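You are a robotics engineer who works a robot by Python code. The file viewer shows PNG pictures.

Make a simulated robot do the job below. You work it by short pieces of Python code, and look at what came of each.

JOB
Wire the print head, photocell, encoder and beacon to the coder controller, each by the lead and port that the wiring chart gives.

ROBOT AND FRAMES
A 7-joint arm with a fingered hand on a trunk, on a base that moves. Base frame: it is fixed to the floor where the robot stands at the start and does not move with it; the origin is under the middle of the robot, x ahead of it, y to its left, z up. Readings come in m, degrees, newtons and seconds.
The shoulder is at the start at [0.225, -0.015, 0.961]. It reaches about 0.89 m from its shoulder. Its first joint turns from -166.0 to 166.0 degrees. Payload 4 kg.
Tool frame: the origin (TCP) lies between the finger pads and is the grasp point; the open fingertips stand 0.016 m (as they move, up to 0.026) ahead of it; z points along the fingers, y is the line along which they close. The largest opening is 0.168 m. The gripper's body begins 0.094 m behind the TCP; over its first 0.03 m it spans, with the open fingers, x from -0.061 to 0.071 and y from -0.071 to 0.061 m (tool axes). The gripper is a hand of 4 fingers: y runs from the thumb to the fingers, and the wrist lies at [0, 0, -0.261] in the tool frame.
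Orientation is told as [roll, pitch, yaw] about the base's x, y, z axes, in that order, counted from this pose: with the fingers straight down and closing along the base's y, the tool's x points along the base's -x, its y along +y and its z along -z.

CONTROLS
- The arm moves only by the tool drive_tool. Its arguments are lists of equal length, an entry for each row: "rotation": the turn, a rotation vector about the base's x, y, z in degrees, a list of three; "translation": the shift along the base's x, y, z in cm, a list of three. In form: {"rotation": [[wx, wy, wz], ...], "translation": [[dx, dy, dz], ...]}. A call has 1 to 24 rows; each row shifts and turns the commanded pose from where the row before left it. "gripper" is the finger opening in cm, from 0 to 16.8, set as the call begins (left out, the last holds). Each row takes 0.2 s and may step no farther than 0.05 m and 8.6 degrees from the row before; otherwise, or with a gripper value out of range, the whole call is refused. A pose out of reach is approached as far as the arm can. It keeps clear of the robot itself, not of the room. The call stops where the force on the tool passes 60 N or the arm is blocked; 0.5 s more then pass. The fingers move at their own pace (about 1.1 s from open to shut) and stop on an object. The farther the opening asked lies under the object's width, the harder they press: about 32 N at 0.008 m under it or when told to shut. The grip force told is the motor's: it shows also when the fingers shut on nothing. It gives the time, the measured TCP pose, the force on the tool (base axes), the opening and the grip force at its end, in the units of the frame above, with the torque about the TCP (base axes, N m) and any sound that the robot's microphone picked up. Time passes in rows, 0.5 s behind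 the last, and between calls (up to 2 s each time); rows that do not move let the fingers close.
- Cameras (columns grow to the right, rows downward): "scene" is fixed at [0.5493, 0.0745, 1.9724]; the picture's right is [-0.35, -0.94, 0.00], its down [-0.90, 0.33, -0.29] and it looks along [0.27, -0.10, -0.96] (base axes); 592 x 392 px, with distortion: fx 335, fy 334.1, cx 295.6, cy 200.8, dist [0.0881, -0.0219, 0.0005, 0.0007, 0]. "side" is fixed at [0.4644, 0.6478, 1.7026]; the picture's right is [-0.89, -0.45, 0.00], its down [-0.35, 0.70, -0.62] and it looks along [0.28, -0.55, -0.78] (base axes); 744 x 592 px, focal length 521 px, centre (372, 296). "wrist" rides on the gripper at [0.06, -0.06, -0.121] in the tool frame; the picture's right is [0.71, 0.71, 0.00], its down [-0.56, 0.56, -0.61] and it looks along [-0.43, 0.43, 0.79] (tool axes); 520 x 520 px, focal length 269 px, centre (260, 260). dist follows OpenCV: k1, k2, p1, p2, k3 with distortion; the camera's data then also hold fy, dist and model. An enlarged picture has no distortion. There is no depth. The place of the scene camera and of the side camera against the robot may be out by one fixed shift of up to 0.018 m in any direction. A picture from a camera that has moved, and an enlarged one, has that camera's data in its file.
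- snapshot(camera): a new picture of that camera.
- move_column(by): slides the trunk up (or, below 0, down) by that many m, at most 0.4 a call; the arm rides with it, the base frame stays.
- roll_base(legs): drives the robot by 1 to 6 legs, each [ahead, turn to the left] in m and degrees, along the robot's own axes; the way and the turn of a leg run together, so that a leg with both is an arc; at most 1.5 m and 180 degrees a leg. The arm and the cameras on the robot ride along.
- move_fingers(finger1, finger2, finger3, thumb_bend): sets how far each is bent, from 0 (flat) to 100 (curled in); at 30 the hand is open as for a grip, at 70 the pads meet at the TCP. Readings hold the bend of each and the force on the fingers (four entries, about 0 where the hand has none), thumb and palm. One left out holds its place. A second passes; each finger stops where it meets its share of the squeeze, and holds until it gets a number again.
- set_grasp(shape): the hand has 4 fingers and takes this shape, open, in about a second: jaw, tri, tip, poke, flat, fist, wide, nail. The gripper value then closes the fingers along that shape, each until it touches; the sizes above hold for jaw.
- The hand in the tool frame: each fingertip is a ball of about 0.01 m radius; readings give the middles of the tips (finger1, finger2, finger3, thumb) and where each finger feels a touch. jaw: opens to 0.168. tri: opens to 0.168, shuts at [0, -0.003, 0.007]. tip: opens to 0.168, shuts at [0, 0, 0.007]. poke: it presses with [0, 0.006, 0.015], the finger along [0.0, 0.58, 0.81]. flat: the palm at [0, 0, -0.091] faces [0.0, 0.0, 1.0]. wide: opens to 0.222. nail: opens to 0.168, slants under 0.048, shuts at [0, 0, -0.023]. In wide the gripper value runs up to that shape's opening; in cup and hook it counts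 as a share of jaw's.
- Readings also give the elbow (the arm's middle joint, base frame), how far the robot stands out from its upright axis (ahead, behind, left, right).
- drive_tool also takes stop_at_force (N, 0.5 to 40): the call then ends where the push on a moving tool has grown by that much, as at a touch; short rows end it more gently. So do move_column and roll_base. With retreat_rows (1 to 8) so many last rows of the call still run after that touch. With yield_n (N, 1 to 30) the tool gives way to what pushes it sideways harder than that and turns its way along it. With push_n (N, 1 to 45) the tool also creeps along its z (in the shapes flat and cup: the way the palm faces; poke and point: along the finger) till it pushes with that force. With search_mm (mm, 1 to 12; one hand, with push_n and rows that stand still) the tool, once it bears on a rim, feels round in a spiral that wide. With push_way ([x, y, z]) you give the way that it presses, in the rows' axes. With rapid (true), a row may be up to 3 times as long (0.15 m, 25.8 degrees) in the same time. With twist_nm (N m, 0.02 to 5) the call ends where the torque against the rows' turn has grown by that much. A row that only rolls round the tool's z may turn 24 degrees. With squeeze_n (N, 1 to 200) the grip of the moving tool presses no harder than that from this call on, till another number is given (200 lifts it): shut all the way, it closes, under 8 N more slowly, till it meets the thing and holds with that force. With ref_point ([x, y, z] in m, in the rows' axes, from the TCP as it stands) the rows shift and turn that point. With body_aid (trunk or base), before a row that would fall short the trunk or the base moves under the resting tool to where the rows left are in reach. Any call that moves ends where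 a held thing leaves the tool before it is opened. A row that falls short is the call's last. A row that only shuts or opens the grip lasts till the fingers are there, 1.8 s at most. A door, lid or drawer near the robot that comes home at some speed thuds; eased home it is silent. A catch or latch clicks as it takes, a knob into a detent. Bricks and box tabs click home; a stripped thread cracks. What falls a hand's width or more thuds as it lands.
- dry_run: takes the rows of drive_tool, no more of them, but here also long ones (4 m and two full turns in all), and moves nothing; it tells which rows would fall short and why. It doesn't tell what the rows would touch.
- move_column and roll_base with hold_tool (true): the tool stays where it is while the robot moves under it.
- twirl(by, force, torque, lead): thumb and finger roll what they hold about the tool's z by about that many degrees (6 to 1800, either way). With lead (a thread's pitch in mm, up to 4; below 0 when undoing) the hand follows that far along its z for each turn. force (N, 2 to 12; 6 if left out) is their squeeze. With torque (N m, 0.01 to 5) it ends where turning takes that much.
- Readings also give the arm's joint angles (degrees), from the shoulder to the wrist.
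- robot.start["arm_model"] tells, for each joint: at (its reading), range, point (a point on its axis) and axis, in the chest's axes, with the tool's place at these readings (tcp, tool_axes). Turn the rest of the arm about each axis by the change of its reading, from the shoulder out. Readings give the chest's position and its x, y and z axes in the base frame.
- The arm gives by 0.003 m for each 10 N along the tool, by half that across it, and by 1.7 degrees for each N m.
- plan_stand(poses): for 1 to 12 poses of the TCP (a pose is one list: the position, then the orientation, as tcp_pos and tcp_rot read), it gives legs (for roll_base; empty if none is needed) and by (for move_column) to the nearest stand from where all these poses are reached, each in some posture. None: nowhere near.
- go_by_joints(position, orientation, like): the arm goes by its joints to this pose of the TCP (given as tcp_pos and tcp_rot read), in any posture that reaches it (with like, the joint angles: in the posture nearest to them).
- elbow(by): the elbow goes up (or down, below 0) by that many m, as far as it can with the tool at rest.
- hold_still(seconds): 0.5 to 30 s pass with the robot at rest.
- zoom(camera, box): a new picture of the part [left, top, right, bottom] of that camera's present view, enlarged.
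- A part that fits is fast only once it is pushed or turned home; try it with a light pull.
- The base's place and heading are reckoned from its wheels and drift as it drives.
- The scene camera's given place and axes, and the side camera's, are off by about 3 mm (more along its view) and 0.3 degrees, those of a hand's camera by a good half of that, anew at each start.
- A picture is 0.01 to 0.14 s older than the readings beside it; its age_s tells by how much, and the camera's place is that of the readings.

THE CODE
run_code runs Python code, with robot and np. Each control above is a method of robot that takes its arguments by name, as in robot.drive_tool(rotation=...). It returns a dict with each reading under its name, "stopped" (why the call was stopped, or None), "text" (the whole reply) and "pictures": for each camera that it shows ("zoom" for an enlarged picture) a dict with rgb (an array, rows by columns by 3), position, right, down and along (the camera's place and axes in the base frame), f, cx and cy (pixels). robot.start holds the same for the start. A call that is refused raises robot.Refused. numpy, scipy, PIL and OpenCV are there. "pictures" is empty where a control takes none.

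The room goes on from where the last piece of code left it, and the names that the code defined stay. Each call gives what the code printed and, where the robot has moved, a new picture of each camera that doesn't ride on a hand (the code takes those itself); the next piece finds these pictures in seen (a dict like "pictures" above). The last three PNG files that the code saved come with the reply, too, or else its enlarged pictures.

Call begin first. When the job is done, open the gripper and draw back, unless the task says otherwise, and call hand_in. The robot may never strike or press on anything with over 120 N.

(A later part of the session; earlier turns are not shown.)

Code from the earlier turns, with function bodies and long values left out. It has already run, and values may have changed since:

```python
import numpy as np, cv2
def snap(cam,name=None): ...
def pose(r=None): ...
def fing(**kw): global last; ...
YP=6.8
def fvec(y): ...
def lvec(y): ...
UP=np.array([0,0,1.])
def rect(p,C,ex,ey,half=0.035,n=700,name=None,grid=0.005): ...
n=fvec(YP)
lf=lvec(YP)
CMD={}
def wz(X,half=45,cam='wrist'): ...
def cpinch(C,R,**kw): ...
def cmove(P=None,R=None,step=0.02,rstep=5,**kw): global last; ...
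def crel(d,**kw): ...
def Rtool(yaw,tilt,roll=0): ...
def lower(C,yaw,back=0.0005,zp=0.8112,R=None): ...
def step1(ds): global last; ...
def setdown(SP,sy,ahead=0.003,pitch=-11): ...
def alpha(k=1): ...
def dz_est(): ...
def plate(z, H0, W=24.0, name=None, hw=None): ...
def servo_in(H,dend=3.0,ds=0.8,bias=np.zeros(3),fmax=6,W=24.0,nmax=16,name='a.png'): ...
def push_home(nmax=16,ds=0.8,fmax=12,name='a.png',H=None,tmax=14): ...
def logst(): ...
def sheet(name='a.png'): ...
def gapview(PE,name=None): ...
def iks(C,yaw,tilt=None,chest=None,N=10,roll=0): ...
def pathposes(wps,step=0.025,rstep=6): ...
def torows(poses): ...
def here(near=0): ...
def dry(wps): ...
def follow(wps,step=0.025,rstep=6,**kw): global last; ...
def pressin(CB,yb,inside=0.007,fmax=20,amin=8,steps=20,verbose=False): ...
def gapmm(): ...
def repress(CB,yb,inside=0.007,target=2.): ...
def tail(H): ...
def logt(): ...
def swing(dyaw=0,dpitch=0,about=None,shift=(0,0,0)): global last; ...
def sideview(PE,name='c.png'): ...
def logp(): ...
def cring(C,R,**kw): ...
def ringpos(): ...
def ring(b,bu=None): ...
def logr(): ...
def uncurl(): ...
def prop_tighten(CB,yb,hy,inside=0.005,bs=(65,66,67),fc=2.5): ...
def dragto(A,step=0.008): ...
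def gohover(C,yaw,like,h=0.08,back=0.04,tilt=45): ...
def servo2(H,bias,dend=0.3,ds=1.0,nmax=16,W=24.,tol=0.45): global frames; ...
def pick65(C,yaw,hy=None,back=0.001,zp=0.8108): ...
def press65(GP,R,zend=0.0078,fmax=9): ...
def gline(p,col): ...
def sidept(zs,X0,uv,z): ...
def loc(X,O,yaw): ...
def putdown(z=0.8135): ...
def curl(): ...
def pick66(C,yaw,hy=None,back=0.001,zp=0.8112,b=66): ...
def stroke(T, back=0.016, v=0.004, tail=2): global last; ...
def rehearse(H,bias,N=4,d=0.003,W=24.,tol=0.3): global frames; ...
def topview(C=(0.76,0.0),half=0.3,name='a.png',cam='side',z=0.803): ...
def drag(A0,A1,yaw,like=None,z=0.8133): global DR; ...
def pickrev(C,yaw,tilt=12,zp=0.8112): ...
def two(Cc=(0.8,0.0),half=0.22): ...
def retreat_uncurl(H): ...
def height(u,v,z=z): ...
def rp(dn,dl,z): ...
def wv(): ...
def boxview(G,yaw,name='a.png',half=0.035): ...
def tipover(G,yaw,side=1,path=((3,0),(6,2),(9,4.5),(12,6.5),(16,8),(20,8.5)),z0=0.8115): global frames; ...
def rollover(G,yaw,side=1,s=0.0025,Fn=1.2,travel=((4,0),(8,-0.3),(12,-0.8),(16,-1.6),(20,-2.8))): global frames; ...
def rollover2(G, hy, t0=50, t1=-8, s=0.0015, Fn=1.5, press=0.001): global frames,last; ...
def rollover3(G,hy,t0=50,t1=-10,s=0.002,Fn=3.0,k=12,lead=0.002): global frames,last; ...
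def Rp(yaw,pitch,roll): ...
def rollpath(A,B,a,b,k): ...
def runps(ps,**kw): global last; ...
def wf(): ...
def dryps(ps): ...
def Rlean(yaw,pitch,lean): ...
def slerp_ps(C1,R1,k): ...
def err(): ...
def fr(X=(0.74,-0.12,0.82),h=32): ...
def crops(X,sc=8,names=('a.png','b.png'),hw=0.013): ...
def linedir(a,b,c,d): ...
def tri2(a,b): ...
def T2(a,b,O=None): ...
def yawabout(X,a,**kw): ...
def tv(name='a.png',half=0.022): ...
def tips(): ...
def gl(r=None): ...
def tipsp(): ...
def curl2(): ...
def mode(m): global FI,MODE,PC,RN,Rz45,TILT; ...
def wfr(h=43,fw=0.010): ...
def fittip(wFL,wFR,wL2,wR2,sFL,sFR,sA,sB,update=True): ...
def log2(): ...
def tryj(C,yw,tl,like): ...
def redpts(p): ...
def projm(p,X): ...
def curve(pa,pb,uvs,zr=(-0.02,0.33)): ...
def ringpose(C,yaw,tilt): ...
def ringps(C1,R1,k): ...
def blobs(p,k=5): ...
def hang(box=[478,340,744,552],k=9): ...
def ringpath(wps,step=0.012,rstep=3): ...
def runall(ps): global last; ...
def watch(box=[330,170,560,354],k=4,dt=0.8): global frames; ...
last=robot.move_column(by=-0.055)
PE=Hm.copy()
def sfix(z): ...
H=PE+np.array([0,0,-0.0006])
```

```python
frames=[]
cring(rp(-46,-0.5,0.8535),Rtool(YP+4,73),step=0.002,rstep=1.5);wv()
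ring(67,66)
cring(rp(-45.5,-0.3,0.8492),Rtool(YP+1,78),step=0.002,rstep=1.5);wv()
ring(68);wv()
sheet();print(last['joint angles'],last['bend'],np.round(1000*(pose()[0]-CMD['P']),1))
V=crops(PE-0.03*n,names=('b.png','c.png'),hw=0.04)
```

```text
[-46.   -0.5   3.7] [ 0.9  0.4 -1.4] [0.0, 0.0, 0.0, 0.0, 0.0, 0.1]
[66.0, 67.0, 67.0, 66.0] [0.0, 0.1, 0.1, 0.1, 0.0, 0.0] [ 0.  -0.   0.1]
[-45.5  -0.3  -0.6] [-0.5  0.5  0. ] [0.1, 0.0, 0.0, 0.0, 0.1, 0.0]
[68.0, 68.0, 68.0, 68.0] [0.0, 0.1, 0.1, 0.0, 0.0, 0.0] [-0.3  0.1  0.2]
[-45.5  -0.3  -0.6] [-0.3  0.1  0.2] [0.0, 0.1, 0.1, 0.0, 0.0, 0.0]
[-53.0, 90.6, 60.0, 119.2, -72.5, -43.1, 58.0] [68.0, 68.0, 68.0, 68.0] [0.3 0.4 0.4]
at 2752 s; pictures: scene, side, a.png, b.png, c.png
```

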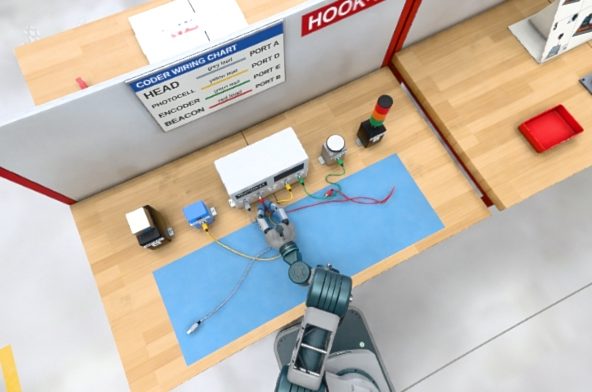

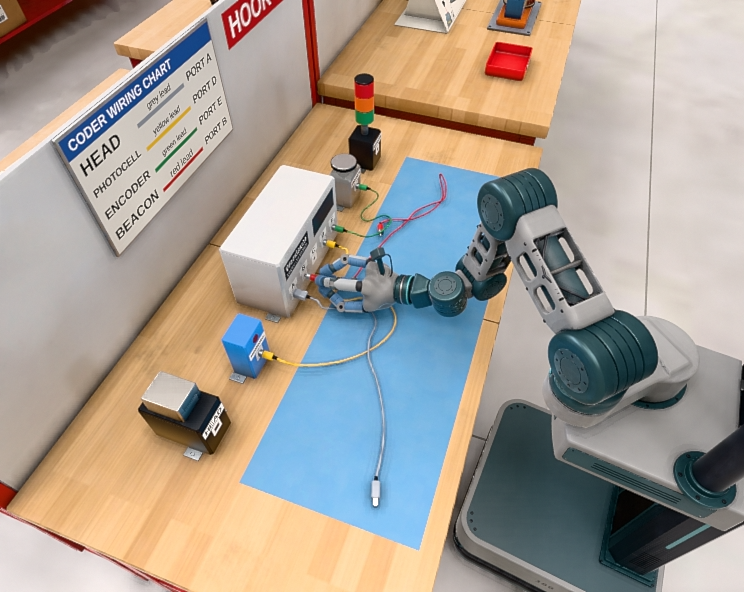

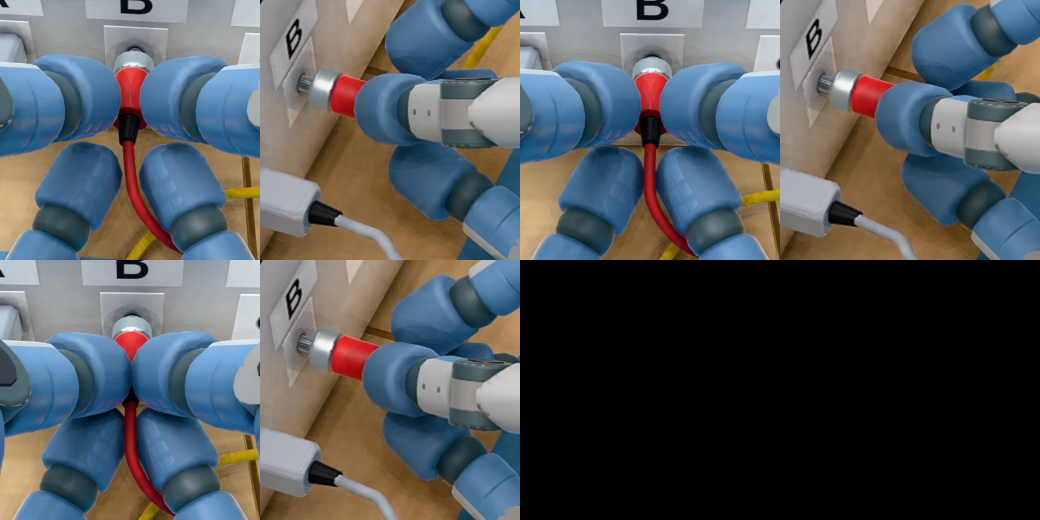

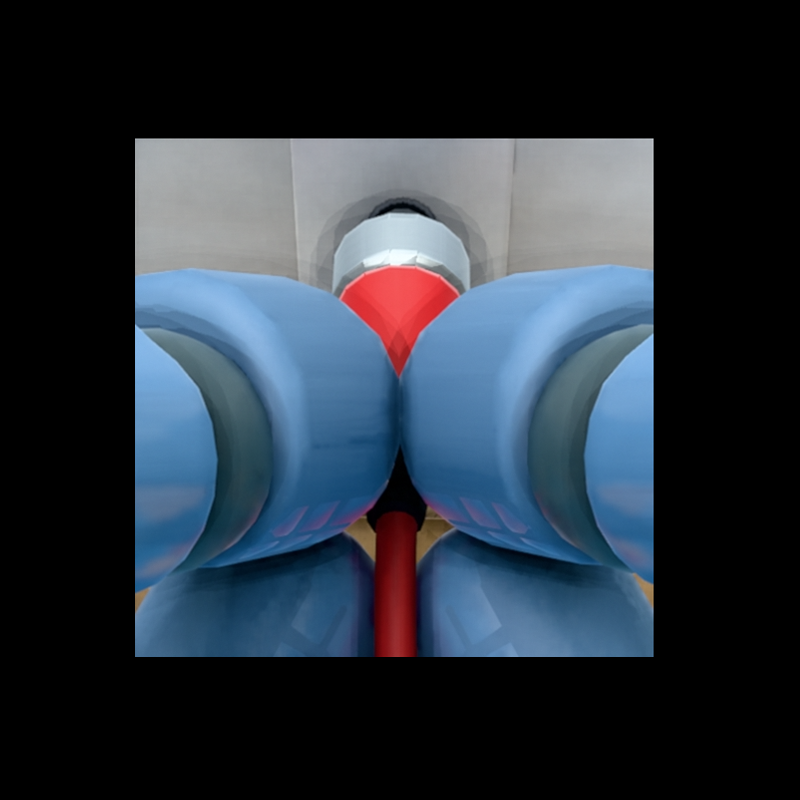

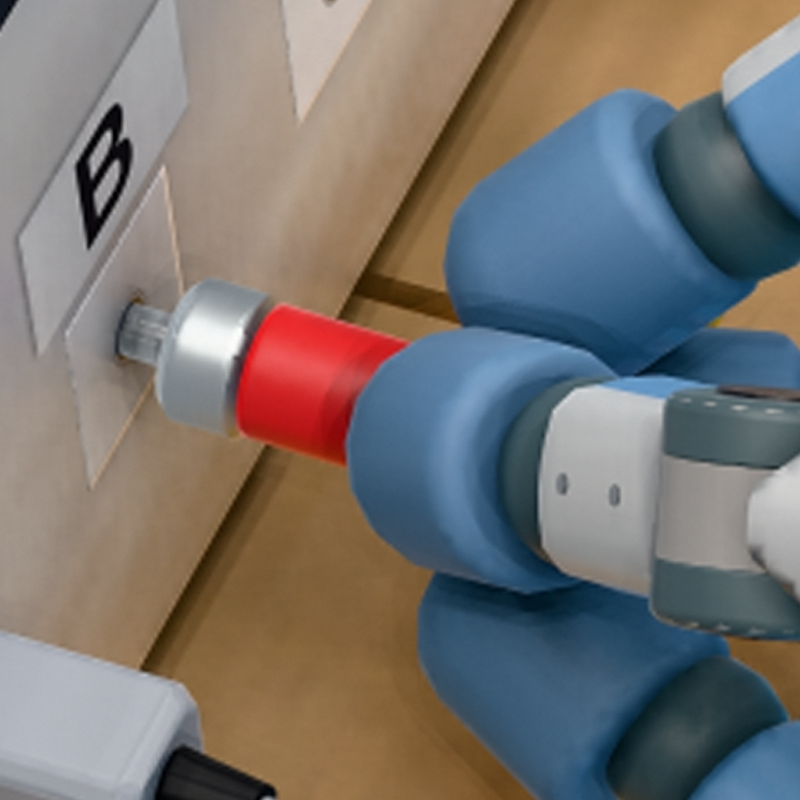

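```python
frames=[]
step1(0.002*n);logr()
ring(70);logr()
for i in range(9):
    step1(0.001*n);F=logr()
    if abs(F[0])>19 or abs(F[1])>6 or abs(F[2])>8: break
sheet()
```

```text
ring [-43.5  -0.3  -0.6] F [-0.5  0.3  0.2] fing [0.0, 0.1, 0.0] 0.0 [68.0, 68.0, 68.0, 68.0] []
[70.0, 69.0, 69.0, 71.0] [3.3, 4.1, 2.9, 0.1, 4.9, 0.0] [-1.7 -0.   0. ]
ring [-43.5  -0.3  -0.6] F [-1.7 -0.   0. ] fing [3.3, 4.1, 2.9] 4.9 [70.0, 69.0, 69.0, 71.0] []
ring [-42.5  -0.3  -0.6] F [-3.4 -0.2 -0.2] fing [3.6, 4.7, 3.2] 5.9 [70.0, 69.0, 69.0, 70.0] []
ring [-41.5  -0.3  -0.6] F [-6.5  0.2  0.4] fing [2.8, 2.9, 2.8] 1.7 [69.0, 69.0, 69.0, 69.0] []
ring [-40.5  -0.3  -0.6] F [-7.1 -0.6  0.1] fing [3.3, 3.3, 3.2] 1.7 [70.0, 69.0, 69.0, 69.0] []
ring [-39.5  -0.3  -0.6] F [-8.  -0.4 -0.2] fing [3.1, 3.3, 3.2] 2.1 [70.0, 69.0, 69.0, 69.0] []
ring [-38.5  -0.3  -0.6] F [-9.2 -0.5  0.2] fing [3.9, 3.4, 3.4] 2.3 [70.0, 69.0, 69.0, 69.0] []
ring [-37.5  -0.3  -0.6] F [-9.6 -0.1  0.1] fing [3.3, 3.4, 3.4] 2.6 [70.0, 69.0, 69.0, 69.0] []
ring [-36.5  -0.3  -0.6] F [-10.9  -0.5   0.2] fing [3.6, 3.6, 3.4] 3.1 [70.0, 69.0, 69.0, 69.0] []
ring [-35.5  -0.3  -0.6] F [-11.3   0.2   1.3] fing [7.4, 4.2, 3.7] 3.5 [69.0, 69.0, 69.0, 70.0] []
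ring [-34.5  -0.3  -0.6] F [-8.6  0.1  1.9] fing [8.6, 1.6, 3.5] 3.3 [70.0, 69.0, 69.0, 69.0] ['heard: snap']
at 2763 s; pictures: scene, side, a.png
```

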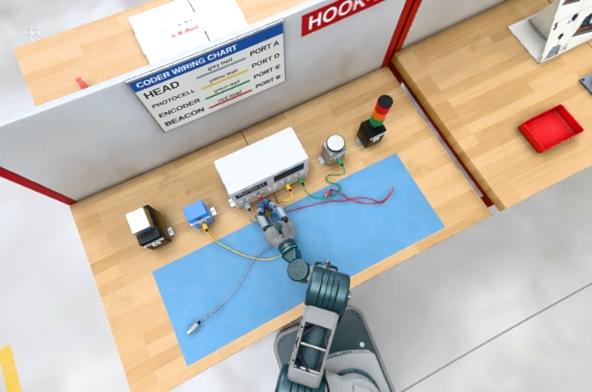

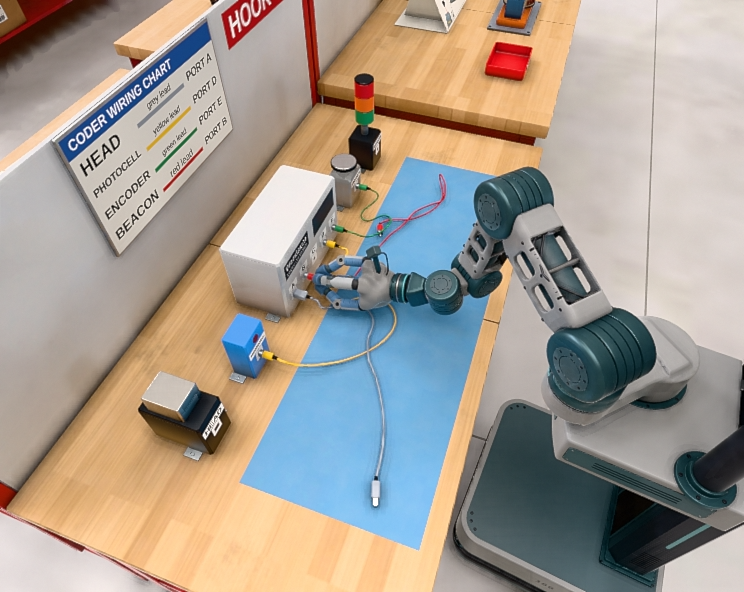

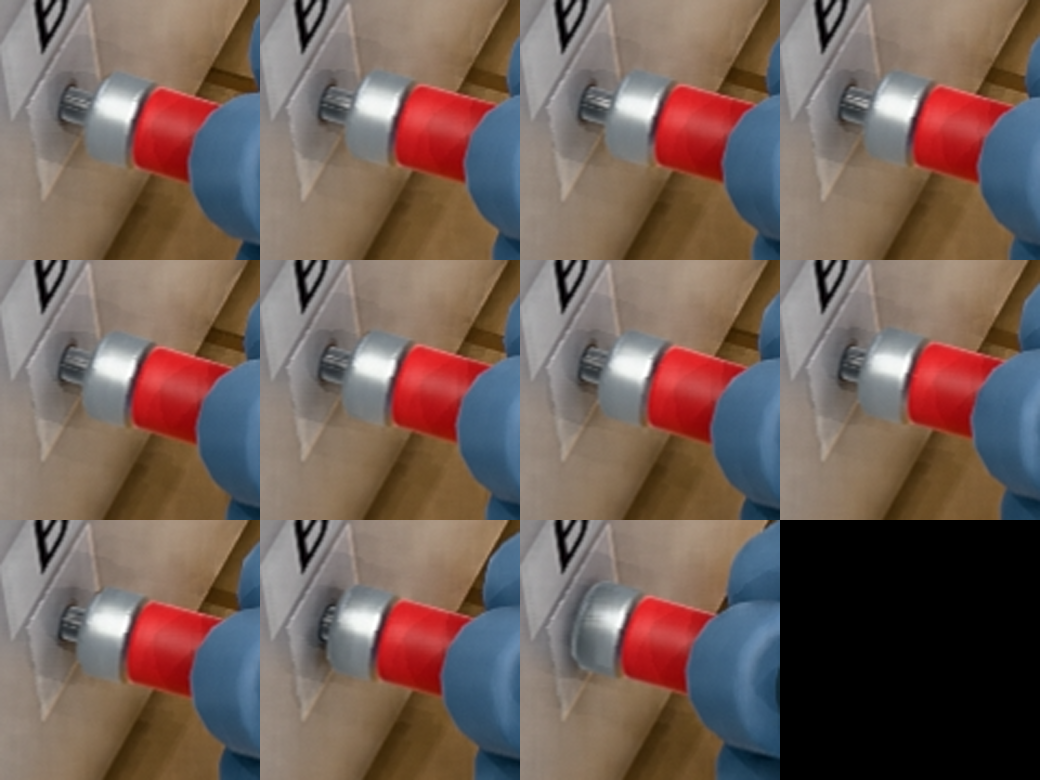

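```python
frames=[]
for i in range(7):
    step1(0.001*n);F=logr()
    if abs(F[0])>17 or abs(F[1])>6 or abs(F[2])>8: break
step1(-0.003*n);logr();step1(-0.003*n);logr()
ring(66);logr()
sheet()
```

```text
ring [-33.5  -0.3  -0.6] F [-10.7   0.7   1.2] fing [1.0, 4.4, 4.1] 10.0 [69.0, 69.0, 68.0, 70.0] []
ring [-32.5  -0.3  -0.6] F [-14.1   1.4   2.5] fing [1.4, 5.2, 3.9] 12.4 [70.0, 69.0, 69.0, 70.0] []
ring [-31.5  -0.3  -0.6] F [-13.7   0.1   2.6] fing [8.1, 0.8, 4.8] 7.5 [70.0, 69.0, 69.0, 69.0] []
ring [-30.5  -0.3  -0.6] F [-18.    0.1   3.6] fing [0.9, 5.0, 4.7] 14.3 [70.0, 69.0, 69.0, 70.0] []
ring [-33.5  -0.3  -0.6] F [-8.6  0.5  3. ] fing [8.7, 1.7, 4.3] 3.9 [70.0, 69.0, 69.0, 71.0] []
ring [-36.5  -0.3  -0.6] F [-4.9  0.3  1.7] fing [1.8, 5.0, 4.1] 6.2 [70.0, 69.0, 69.0, 70.0] []
[66.0, 66.0, 66.0, 65.0] [0.1, 0.0, 0.0, 0.0, 0.0, 0.0] [-1.   0.1  0.5]
ring [-36.5  -0.3  -0.6] F [-1.   0.1  0.5] fing [0.1, 0.0, 0.0] 0.0 [66.0, 66.0, 66.0, 65.0] []
at 2770 s; pictures: scene, side, a.png
```

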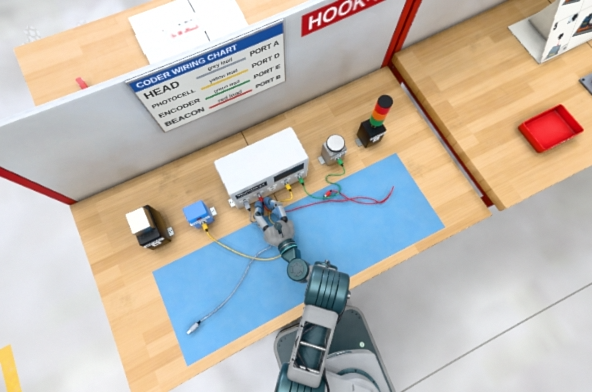

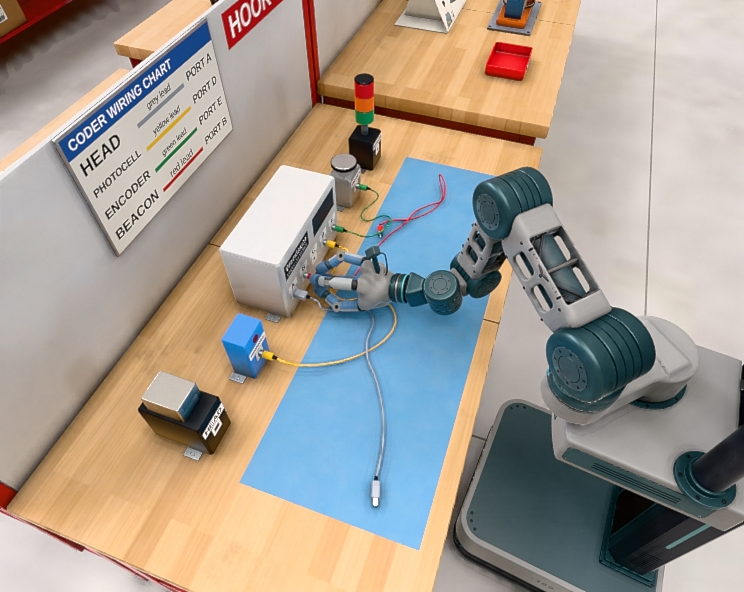

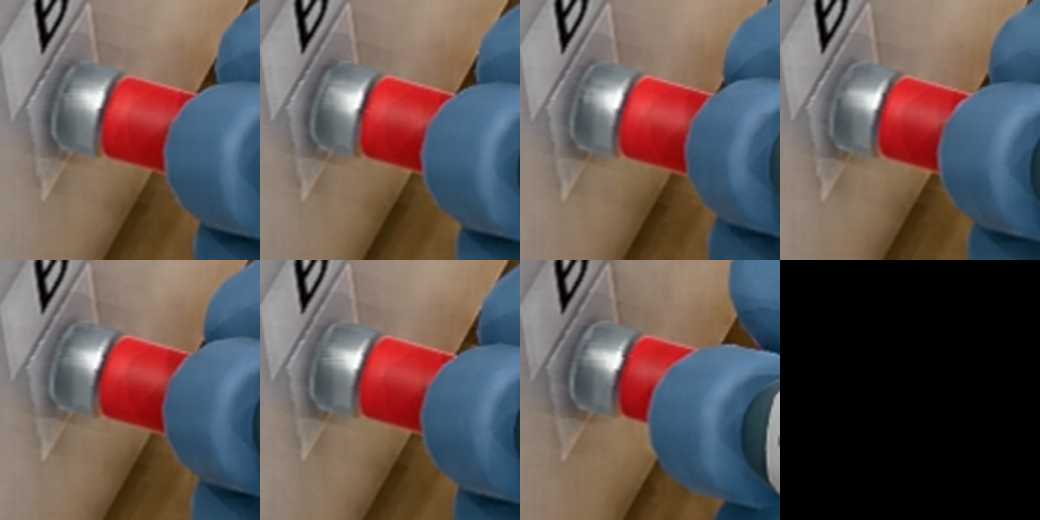

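```python
frames=[]
cring(rp(-45,-0.5,0.854),Rtool(YP+6,69),step=0.003,rstep=1.5);ring(62);wv()
cring(rp(-47,-1,0.875),Rtool(YP+14,66),step=0.004,rstep=2);wv()
cring(rp(-60,-1,0.91),Rtool(YP+14,60),step=0.006,rstep=2);wv()
sheet()
follow([here(15),(np.array([0.76,-0.16,0.95]),10,45)],step=0.02,rstep=4)
snap('wrist','b.png');topview((0.82,-0.25),0.25,'c.png');
```

```text
[62.0, 62.0, 62.0, 62.0] [0.0, 0.0, 0.1, 0.1, 0.1, 0.0] [-0.1 -0.2 -0.1]
[-45.   -0.5   4.2] [-0.1 -0.2 -0.1] [0.0, 0.0, 0.1, 0.1, 0.1, 0.0]
[-47.   -1.   25.2] [ 0.3  0.4 -0.6] [0.0, 0.0, 0.0, 0.0, 0.0, 0.1]
[-60.   -1.   60.2] [ 0.1 -0.4 -0.9] [0.0, 0.0, 0.0, 0.1, 0.0, 0.0]
[-19.5, 87.5, 10.7, 124.4, -48.8, 23.4, 86.2]
at 2779 s; pictures: scene, side, a.png, b.png, c.png
```

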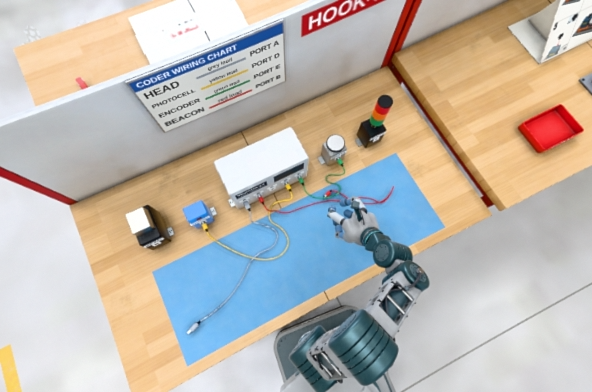

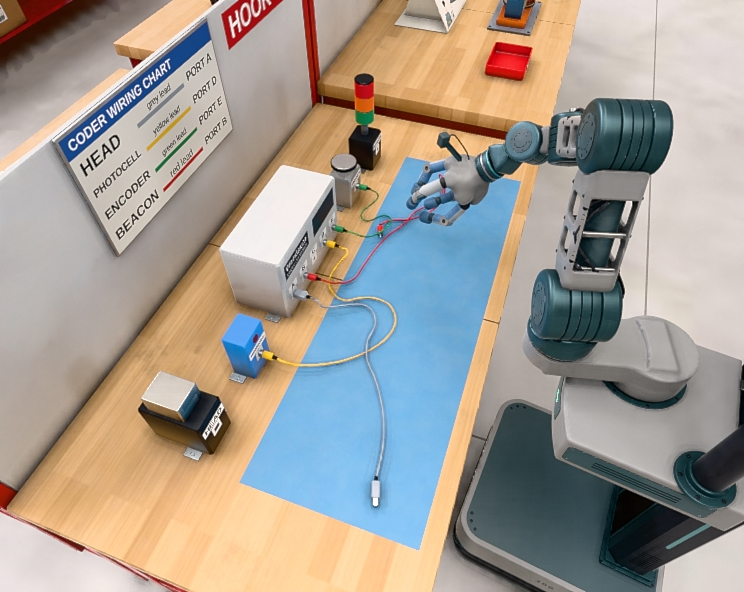

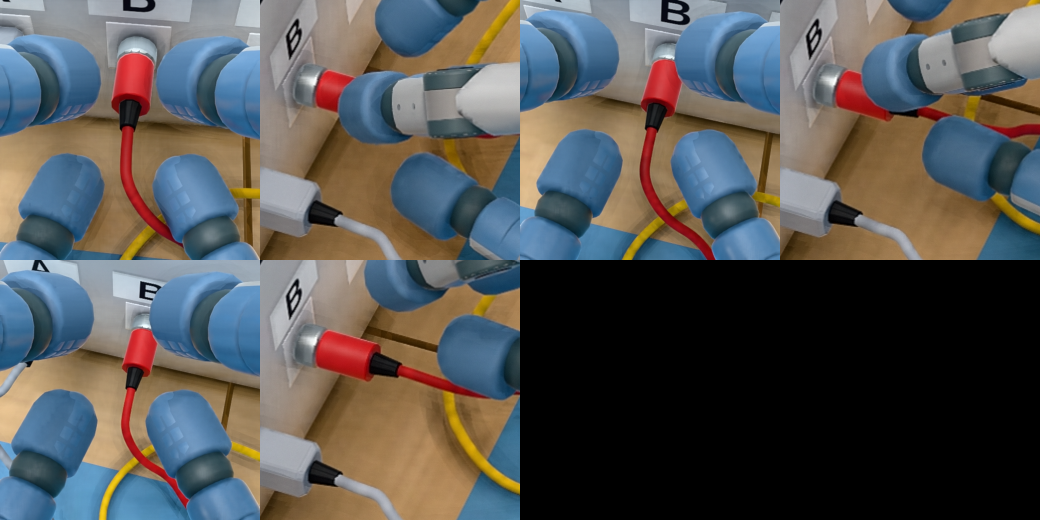

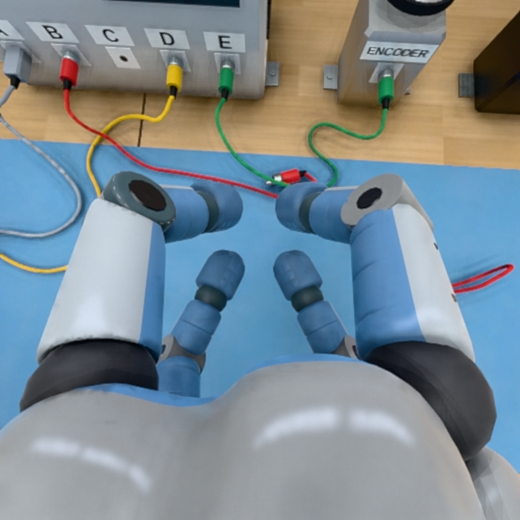

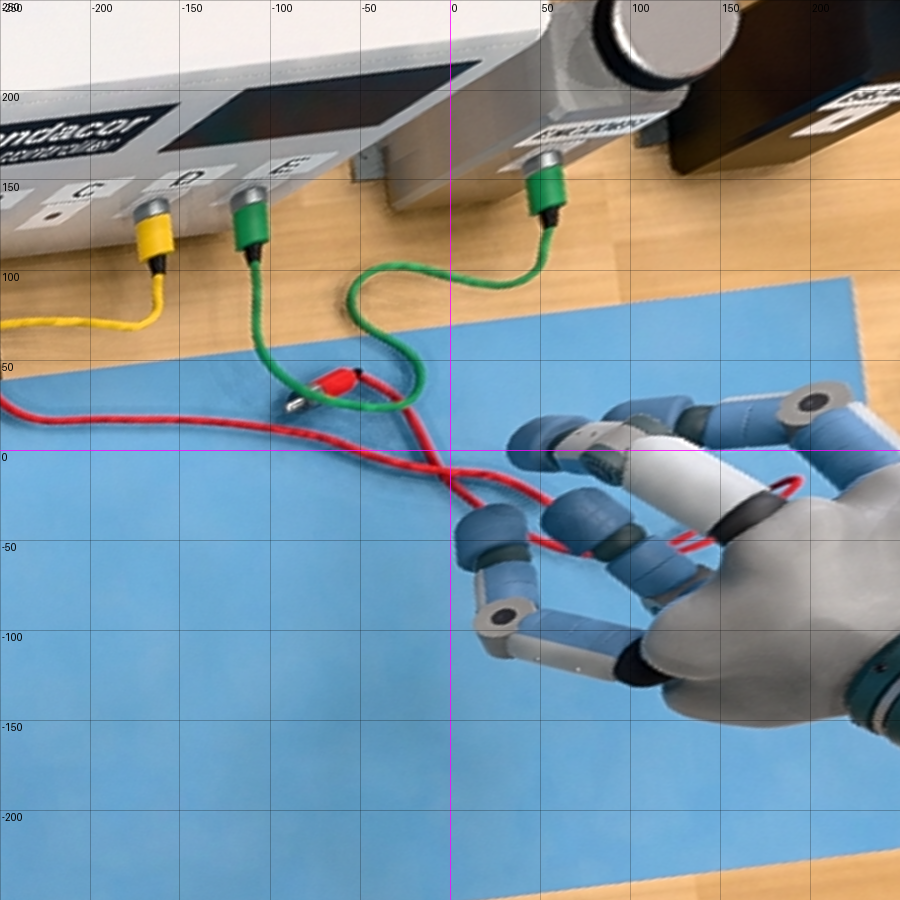

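```python
follow([here(10),(np.array([0.73,-0.235,0.93]),5,38)],step=0.02,rstep=4)
X=np.array([0.85,-0.21,0.81])
p=wz(X,100);rect(p,np.array([0.85,-0.22,0.805]),-lvec(0),fvec(0),half=0.09,name='a.png',n=900,grid=0.02)
follow([here(10),(np.array([0.66,-0.22,0.98]),5,45)],step=0.02,rstep=4)
p2=topview((0.85,-0.22),0.09,'b.png',z=0.805);topview((0.82,-0.3),0.2,'c.png');
V=[p,p2]
```

```text
[-13.0, 85.1, 14.0, 118.0, -43.8, 29.8, 86.5]
[-8.6, 101.7, 3.0, 129.0, -60.4, 36.2, 80.0]
at 2782 s; pictures: scene, side, a.png, b.png, c.png
```

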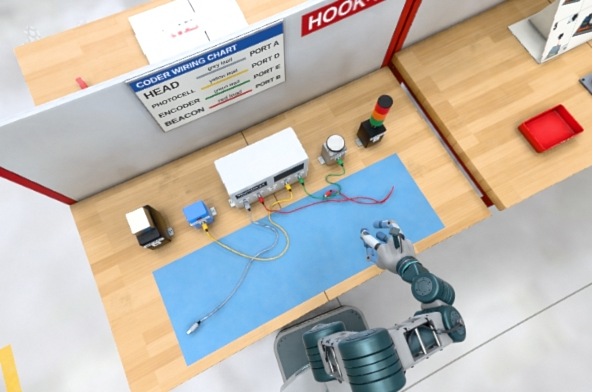

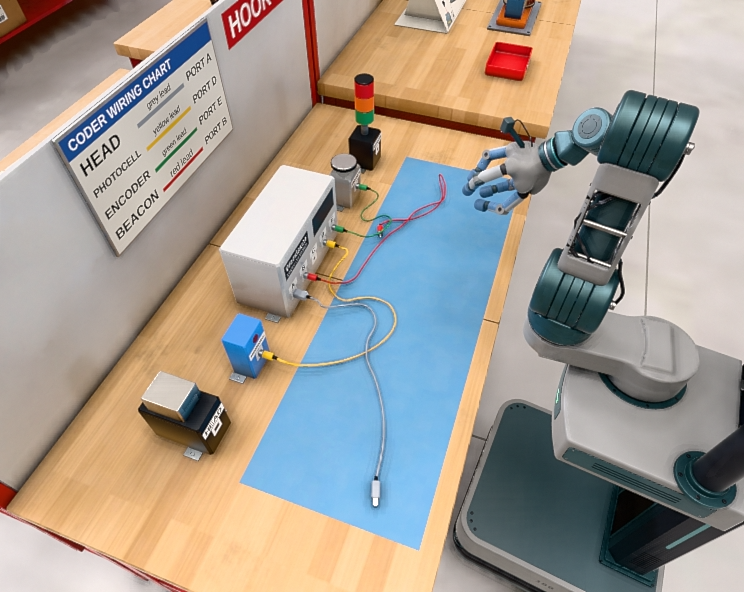

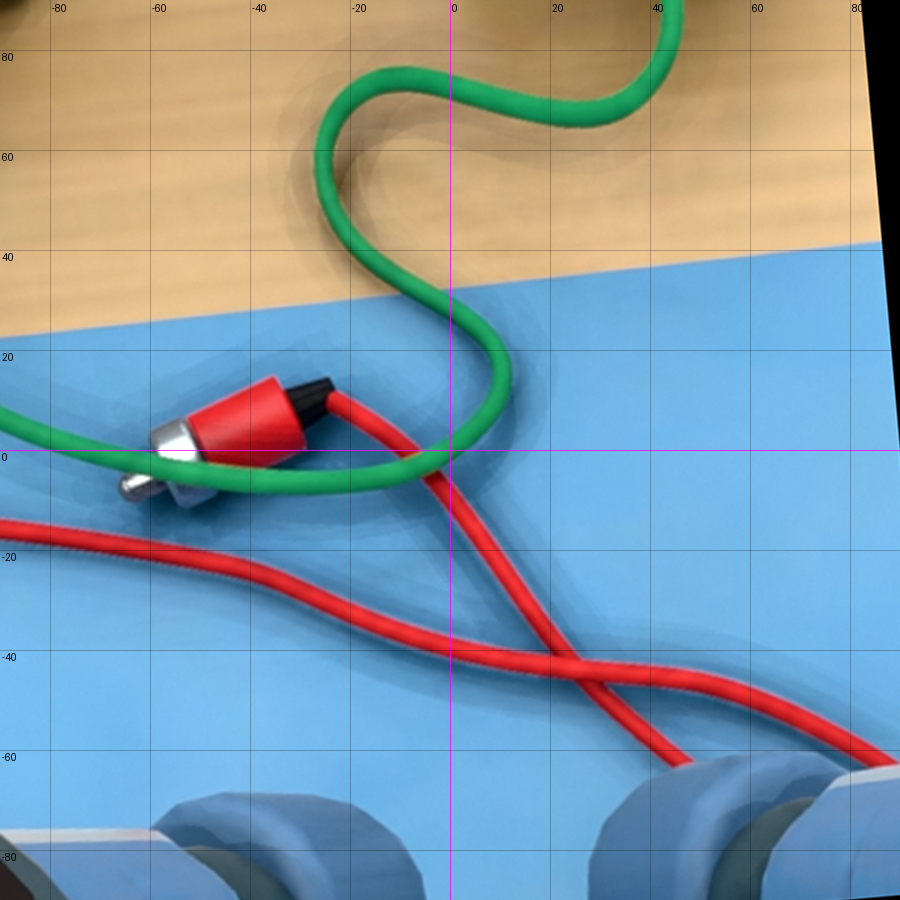

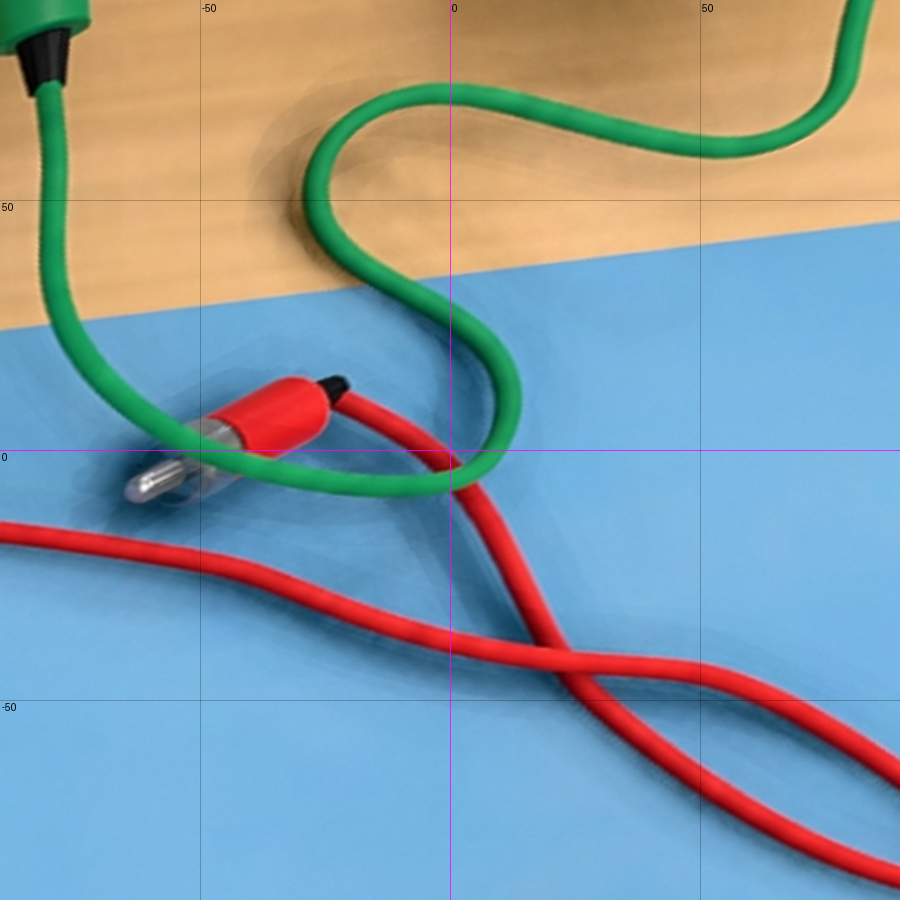

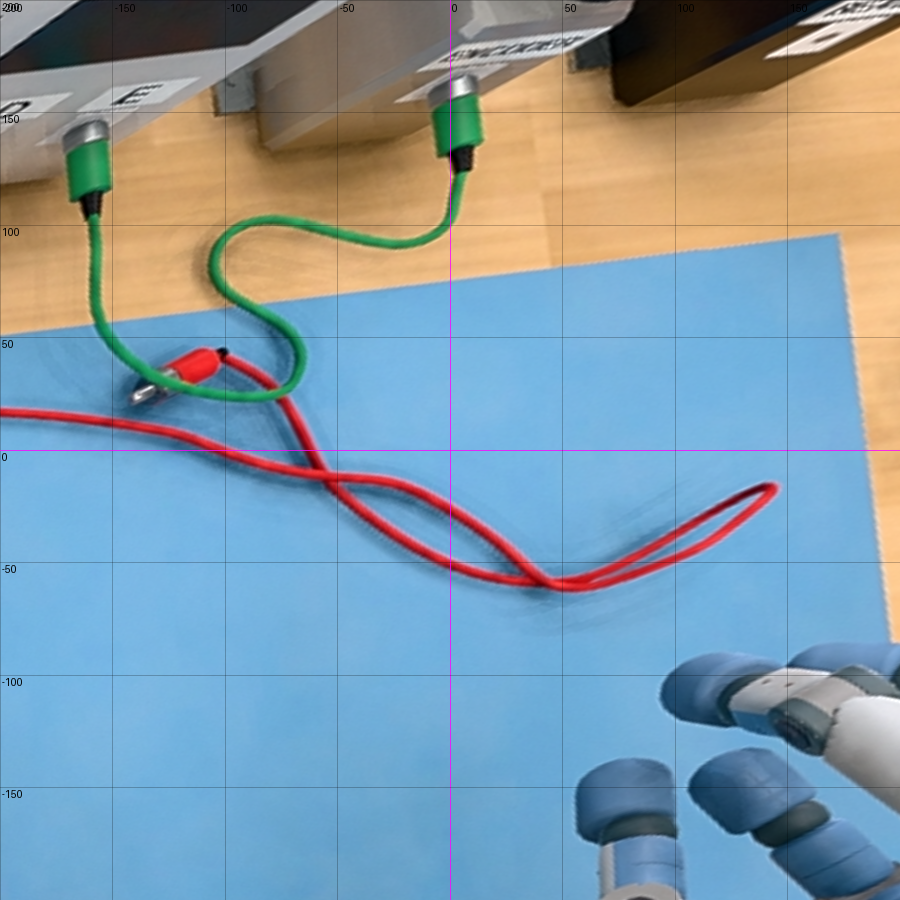

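```python
curl()
K=np.array([0.834,-0.2245,0.809]);ky=36
follow([here(5),(K+[0,0,0.09]-0.03*fvec(ky),ky,32),(K+[0,0,0.045]-0.022*fvec(ky),ky,32)],step=0.015,rstep=4);cmove()
p=wz(K,90);rect(p,K,-lvec(ky),fvec(ky),half=0.05,name='a.png')
V=crops(K,names=('b.png','c.png'),hw=0.04)
```

```text
[62.0, 100.0, 88.0, 62.0] [[-0.2, -24.5, -55.2], [17.3, -0.2, -24.9]]
[-4.5, 62.0, 43.8, 83.8, -46.8, 43.8, 77.5]
at 2790 s; pictures: scene, side, a.png, b.png, c.png
```

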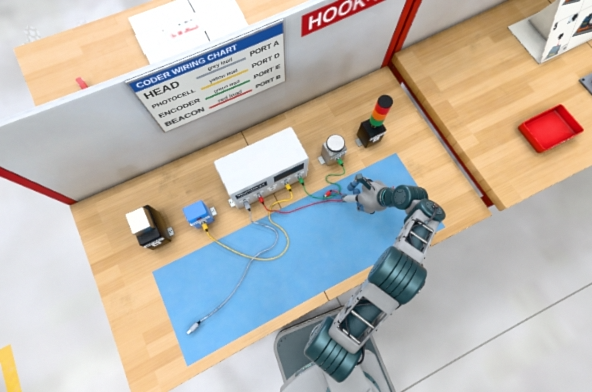

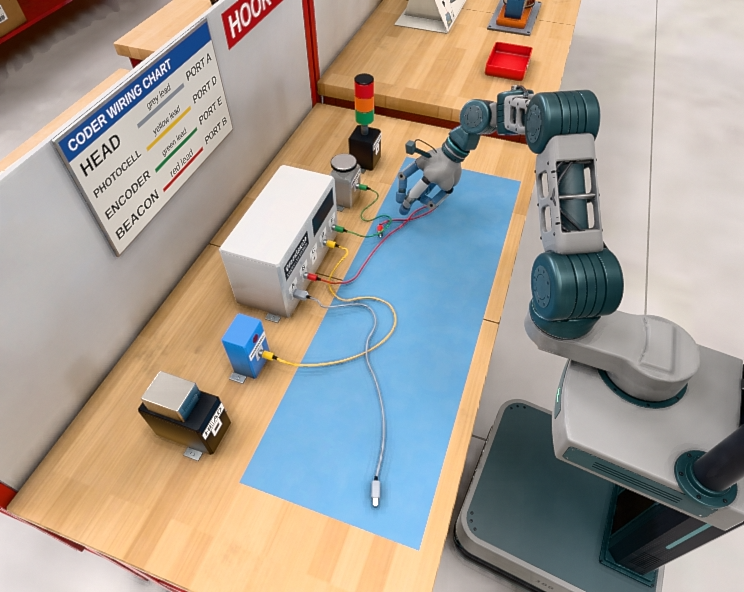

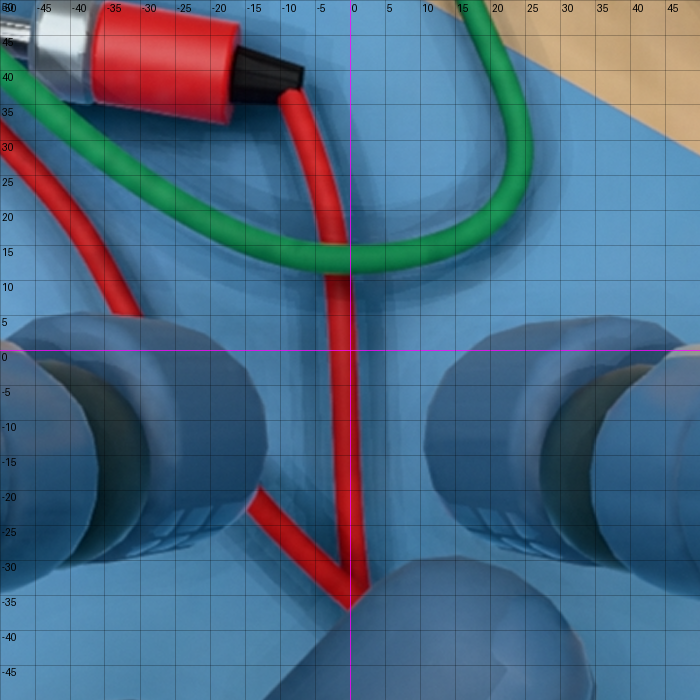

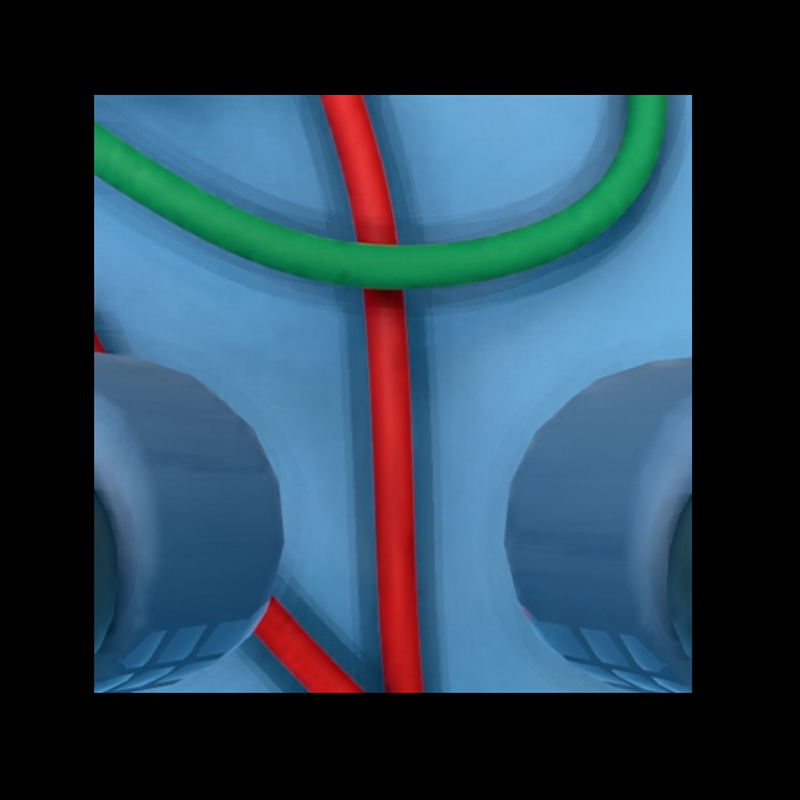

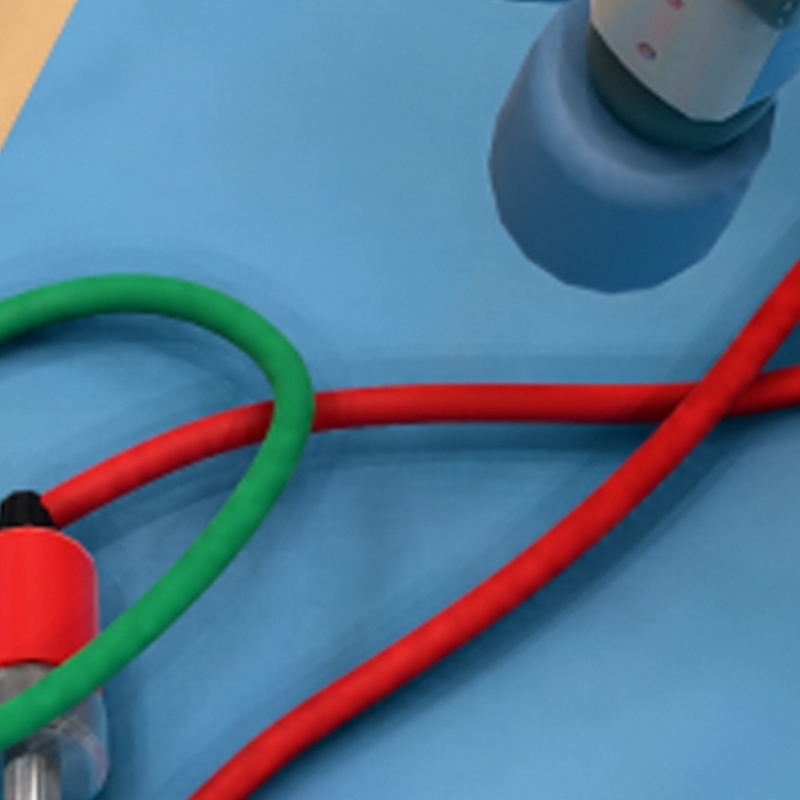

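```python
for a,b in [((387,350),(370,405)),((389,400),(420,402)),((391,450),(470,401))]:
    A,B=tri2(a,b);print(np.round(A,4),np.round(1000*(B-A),1))
fing(finger1=65,thumb_bend=65)
K2=K+0.0013*lvec(ky)
lower(K2,ky,back=0.001,zp=0.8125,R=Rtool(ky,32))
for b in (67,68,69): fing(finger1=b,thumb_bend=b);gl()
p=wz(K,90);rect(p,K,-lvec(ky),fvec(ky),half=0.05,name='a.png');
```

```text
[ 0.8369 -0.2208  0.8107] [-1.2 -0.3 -0.2]
[ 0.8332 -0.2237  0.8102] [-1.5 -0.4 -0.2]
[ 0.8294 -0.2267  0.8095] [-1.9 -0.5 -0.2]
offset [ 0.5 -0.3 -1.4] [0.9 0.9 0.5]
bend [65.0, 65.0] a [20.3  0.7  6.9] b [  0.1 -20.    7. ] F [0.0, 0.0, 0.0, 0.0, 0.0, 0.0] zw 0.8115 0.8116 W [ 0.4 -0.5 -0.3]
bend [66.0, 67.0] a [18.6 -0.1  8.3] b [ -0.3 -15.9   6.9] F [0.0, 0.0, 0.1, 0.1, 0.0, 0.1] zw 0.8101 0.8102 W [ 0.2  0.  -0.2]
bend [66.0, 68.0] a [18.6 -0.1  8.3] b [  0.1 -12.3   5.8] F [0.1, 0.0, 0.1, 0.0, 1.0, 0.0] zw 0.8104 0.8102 | t3 [  5.3   5.2 -10.6] W [ 0.1 -0.9  1.5]
bend [66.0, 68.0] a [16.9 -0.1  8.8] b [ 0.9 -9.1  4.4] F [2.4, 0.0, 0.1, 0.0, 0.0, 0.0] zw 0.8105 0.8116 | t0 [  5.5  -5.3 -10.6] W [-0.1  0.5  3.6]
at 2800 s; pictures: scene, side, a.png
```

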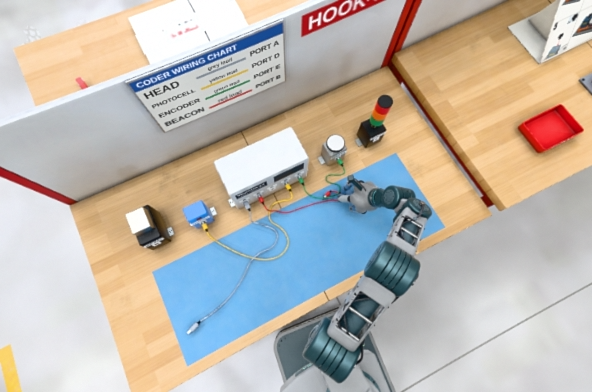

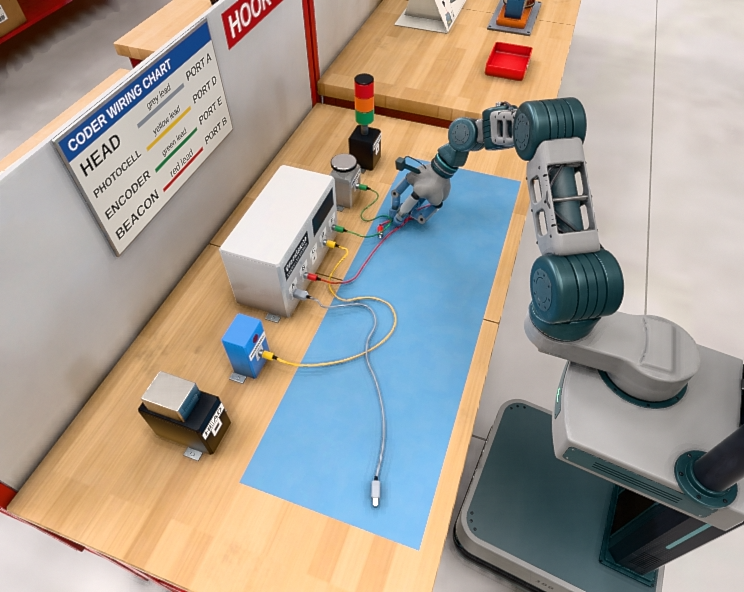

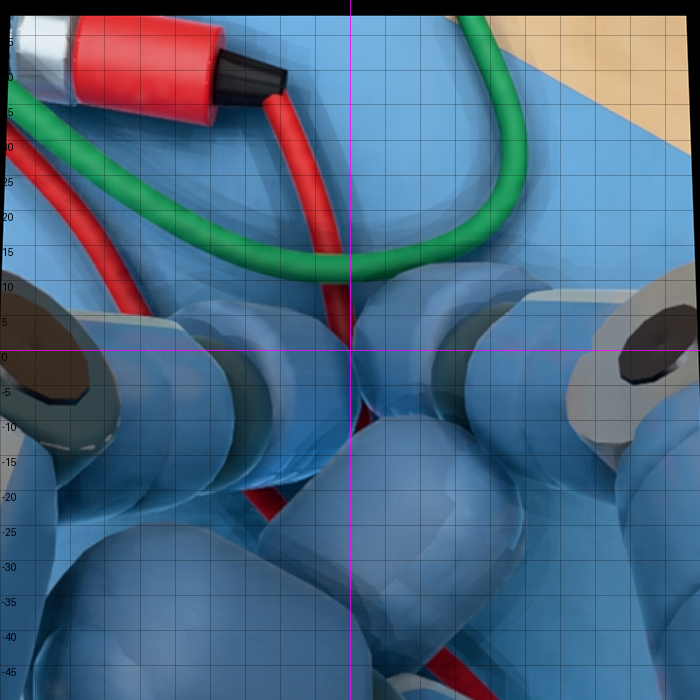

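```python
crel([0,0,0.002]);gl()
fing(finger1=69,thumb_bend=68);gl()
p=wz(K,90);rect(p,K,-lvec(ky),fvec(ky),half=0.05,name='a.png');V=crops(K,names=('b.png','c.png'),hw=0.04)
```

```text
bend [66.0, 69.0] a [16.1 -0.2  7.6] b [ -0.7 -13.3   8.4] F [0.0, 0.0, 0.1, 0.0, 0.1, 0.0] zw 0.8134 0.8114 W [-0.2 -0.2 -0.2]
bend [66.0, 68.0] a [17.  -0.2  9.3] b [ -0.5 -13.8   7.9] F [0.0, 0.0, 0.0, 0.0, 0.0, 0.0] zw 0.8124 0.8122 W [-0.  -0.3 -0.4]
at 2802 s; pictures: scene, side, a.png, b.png, c.png
```

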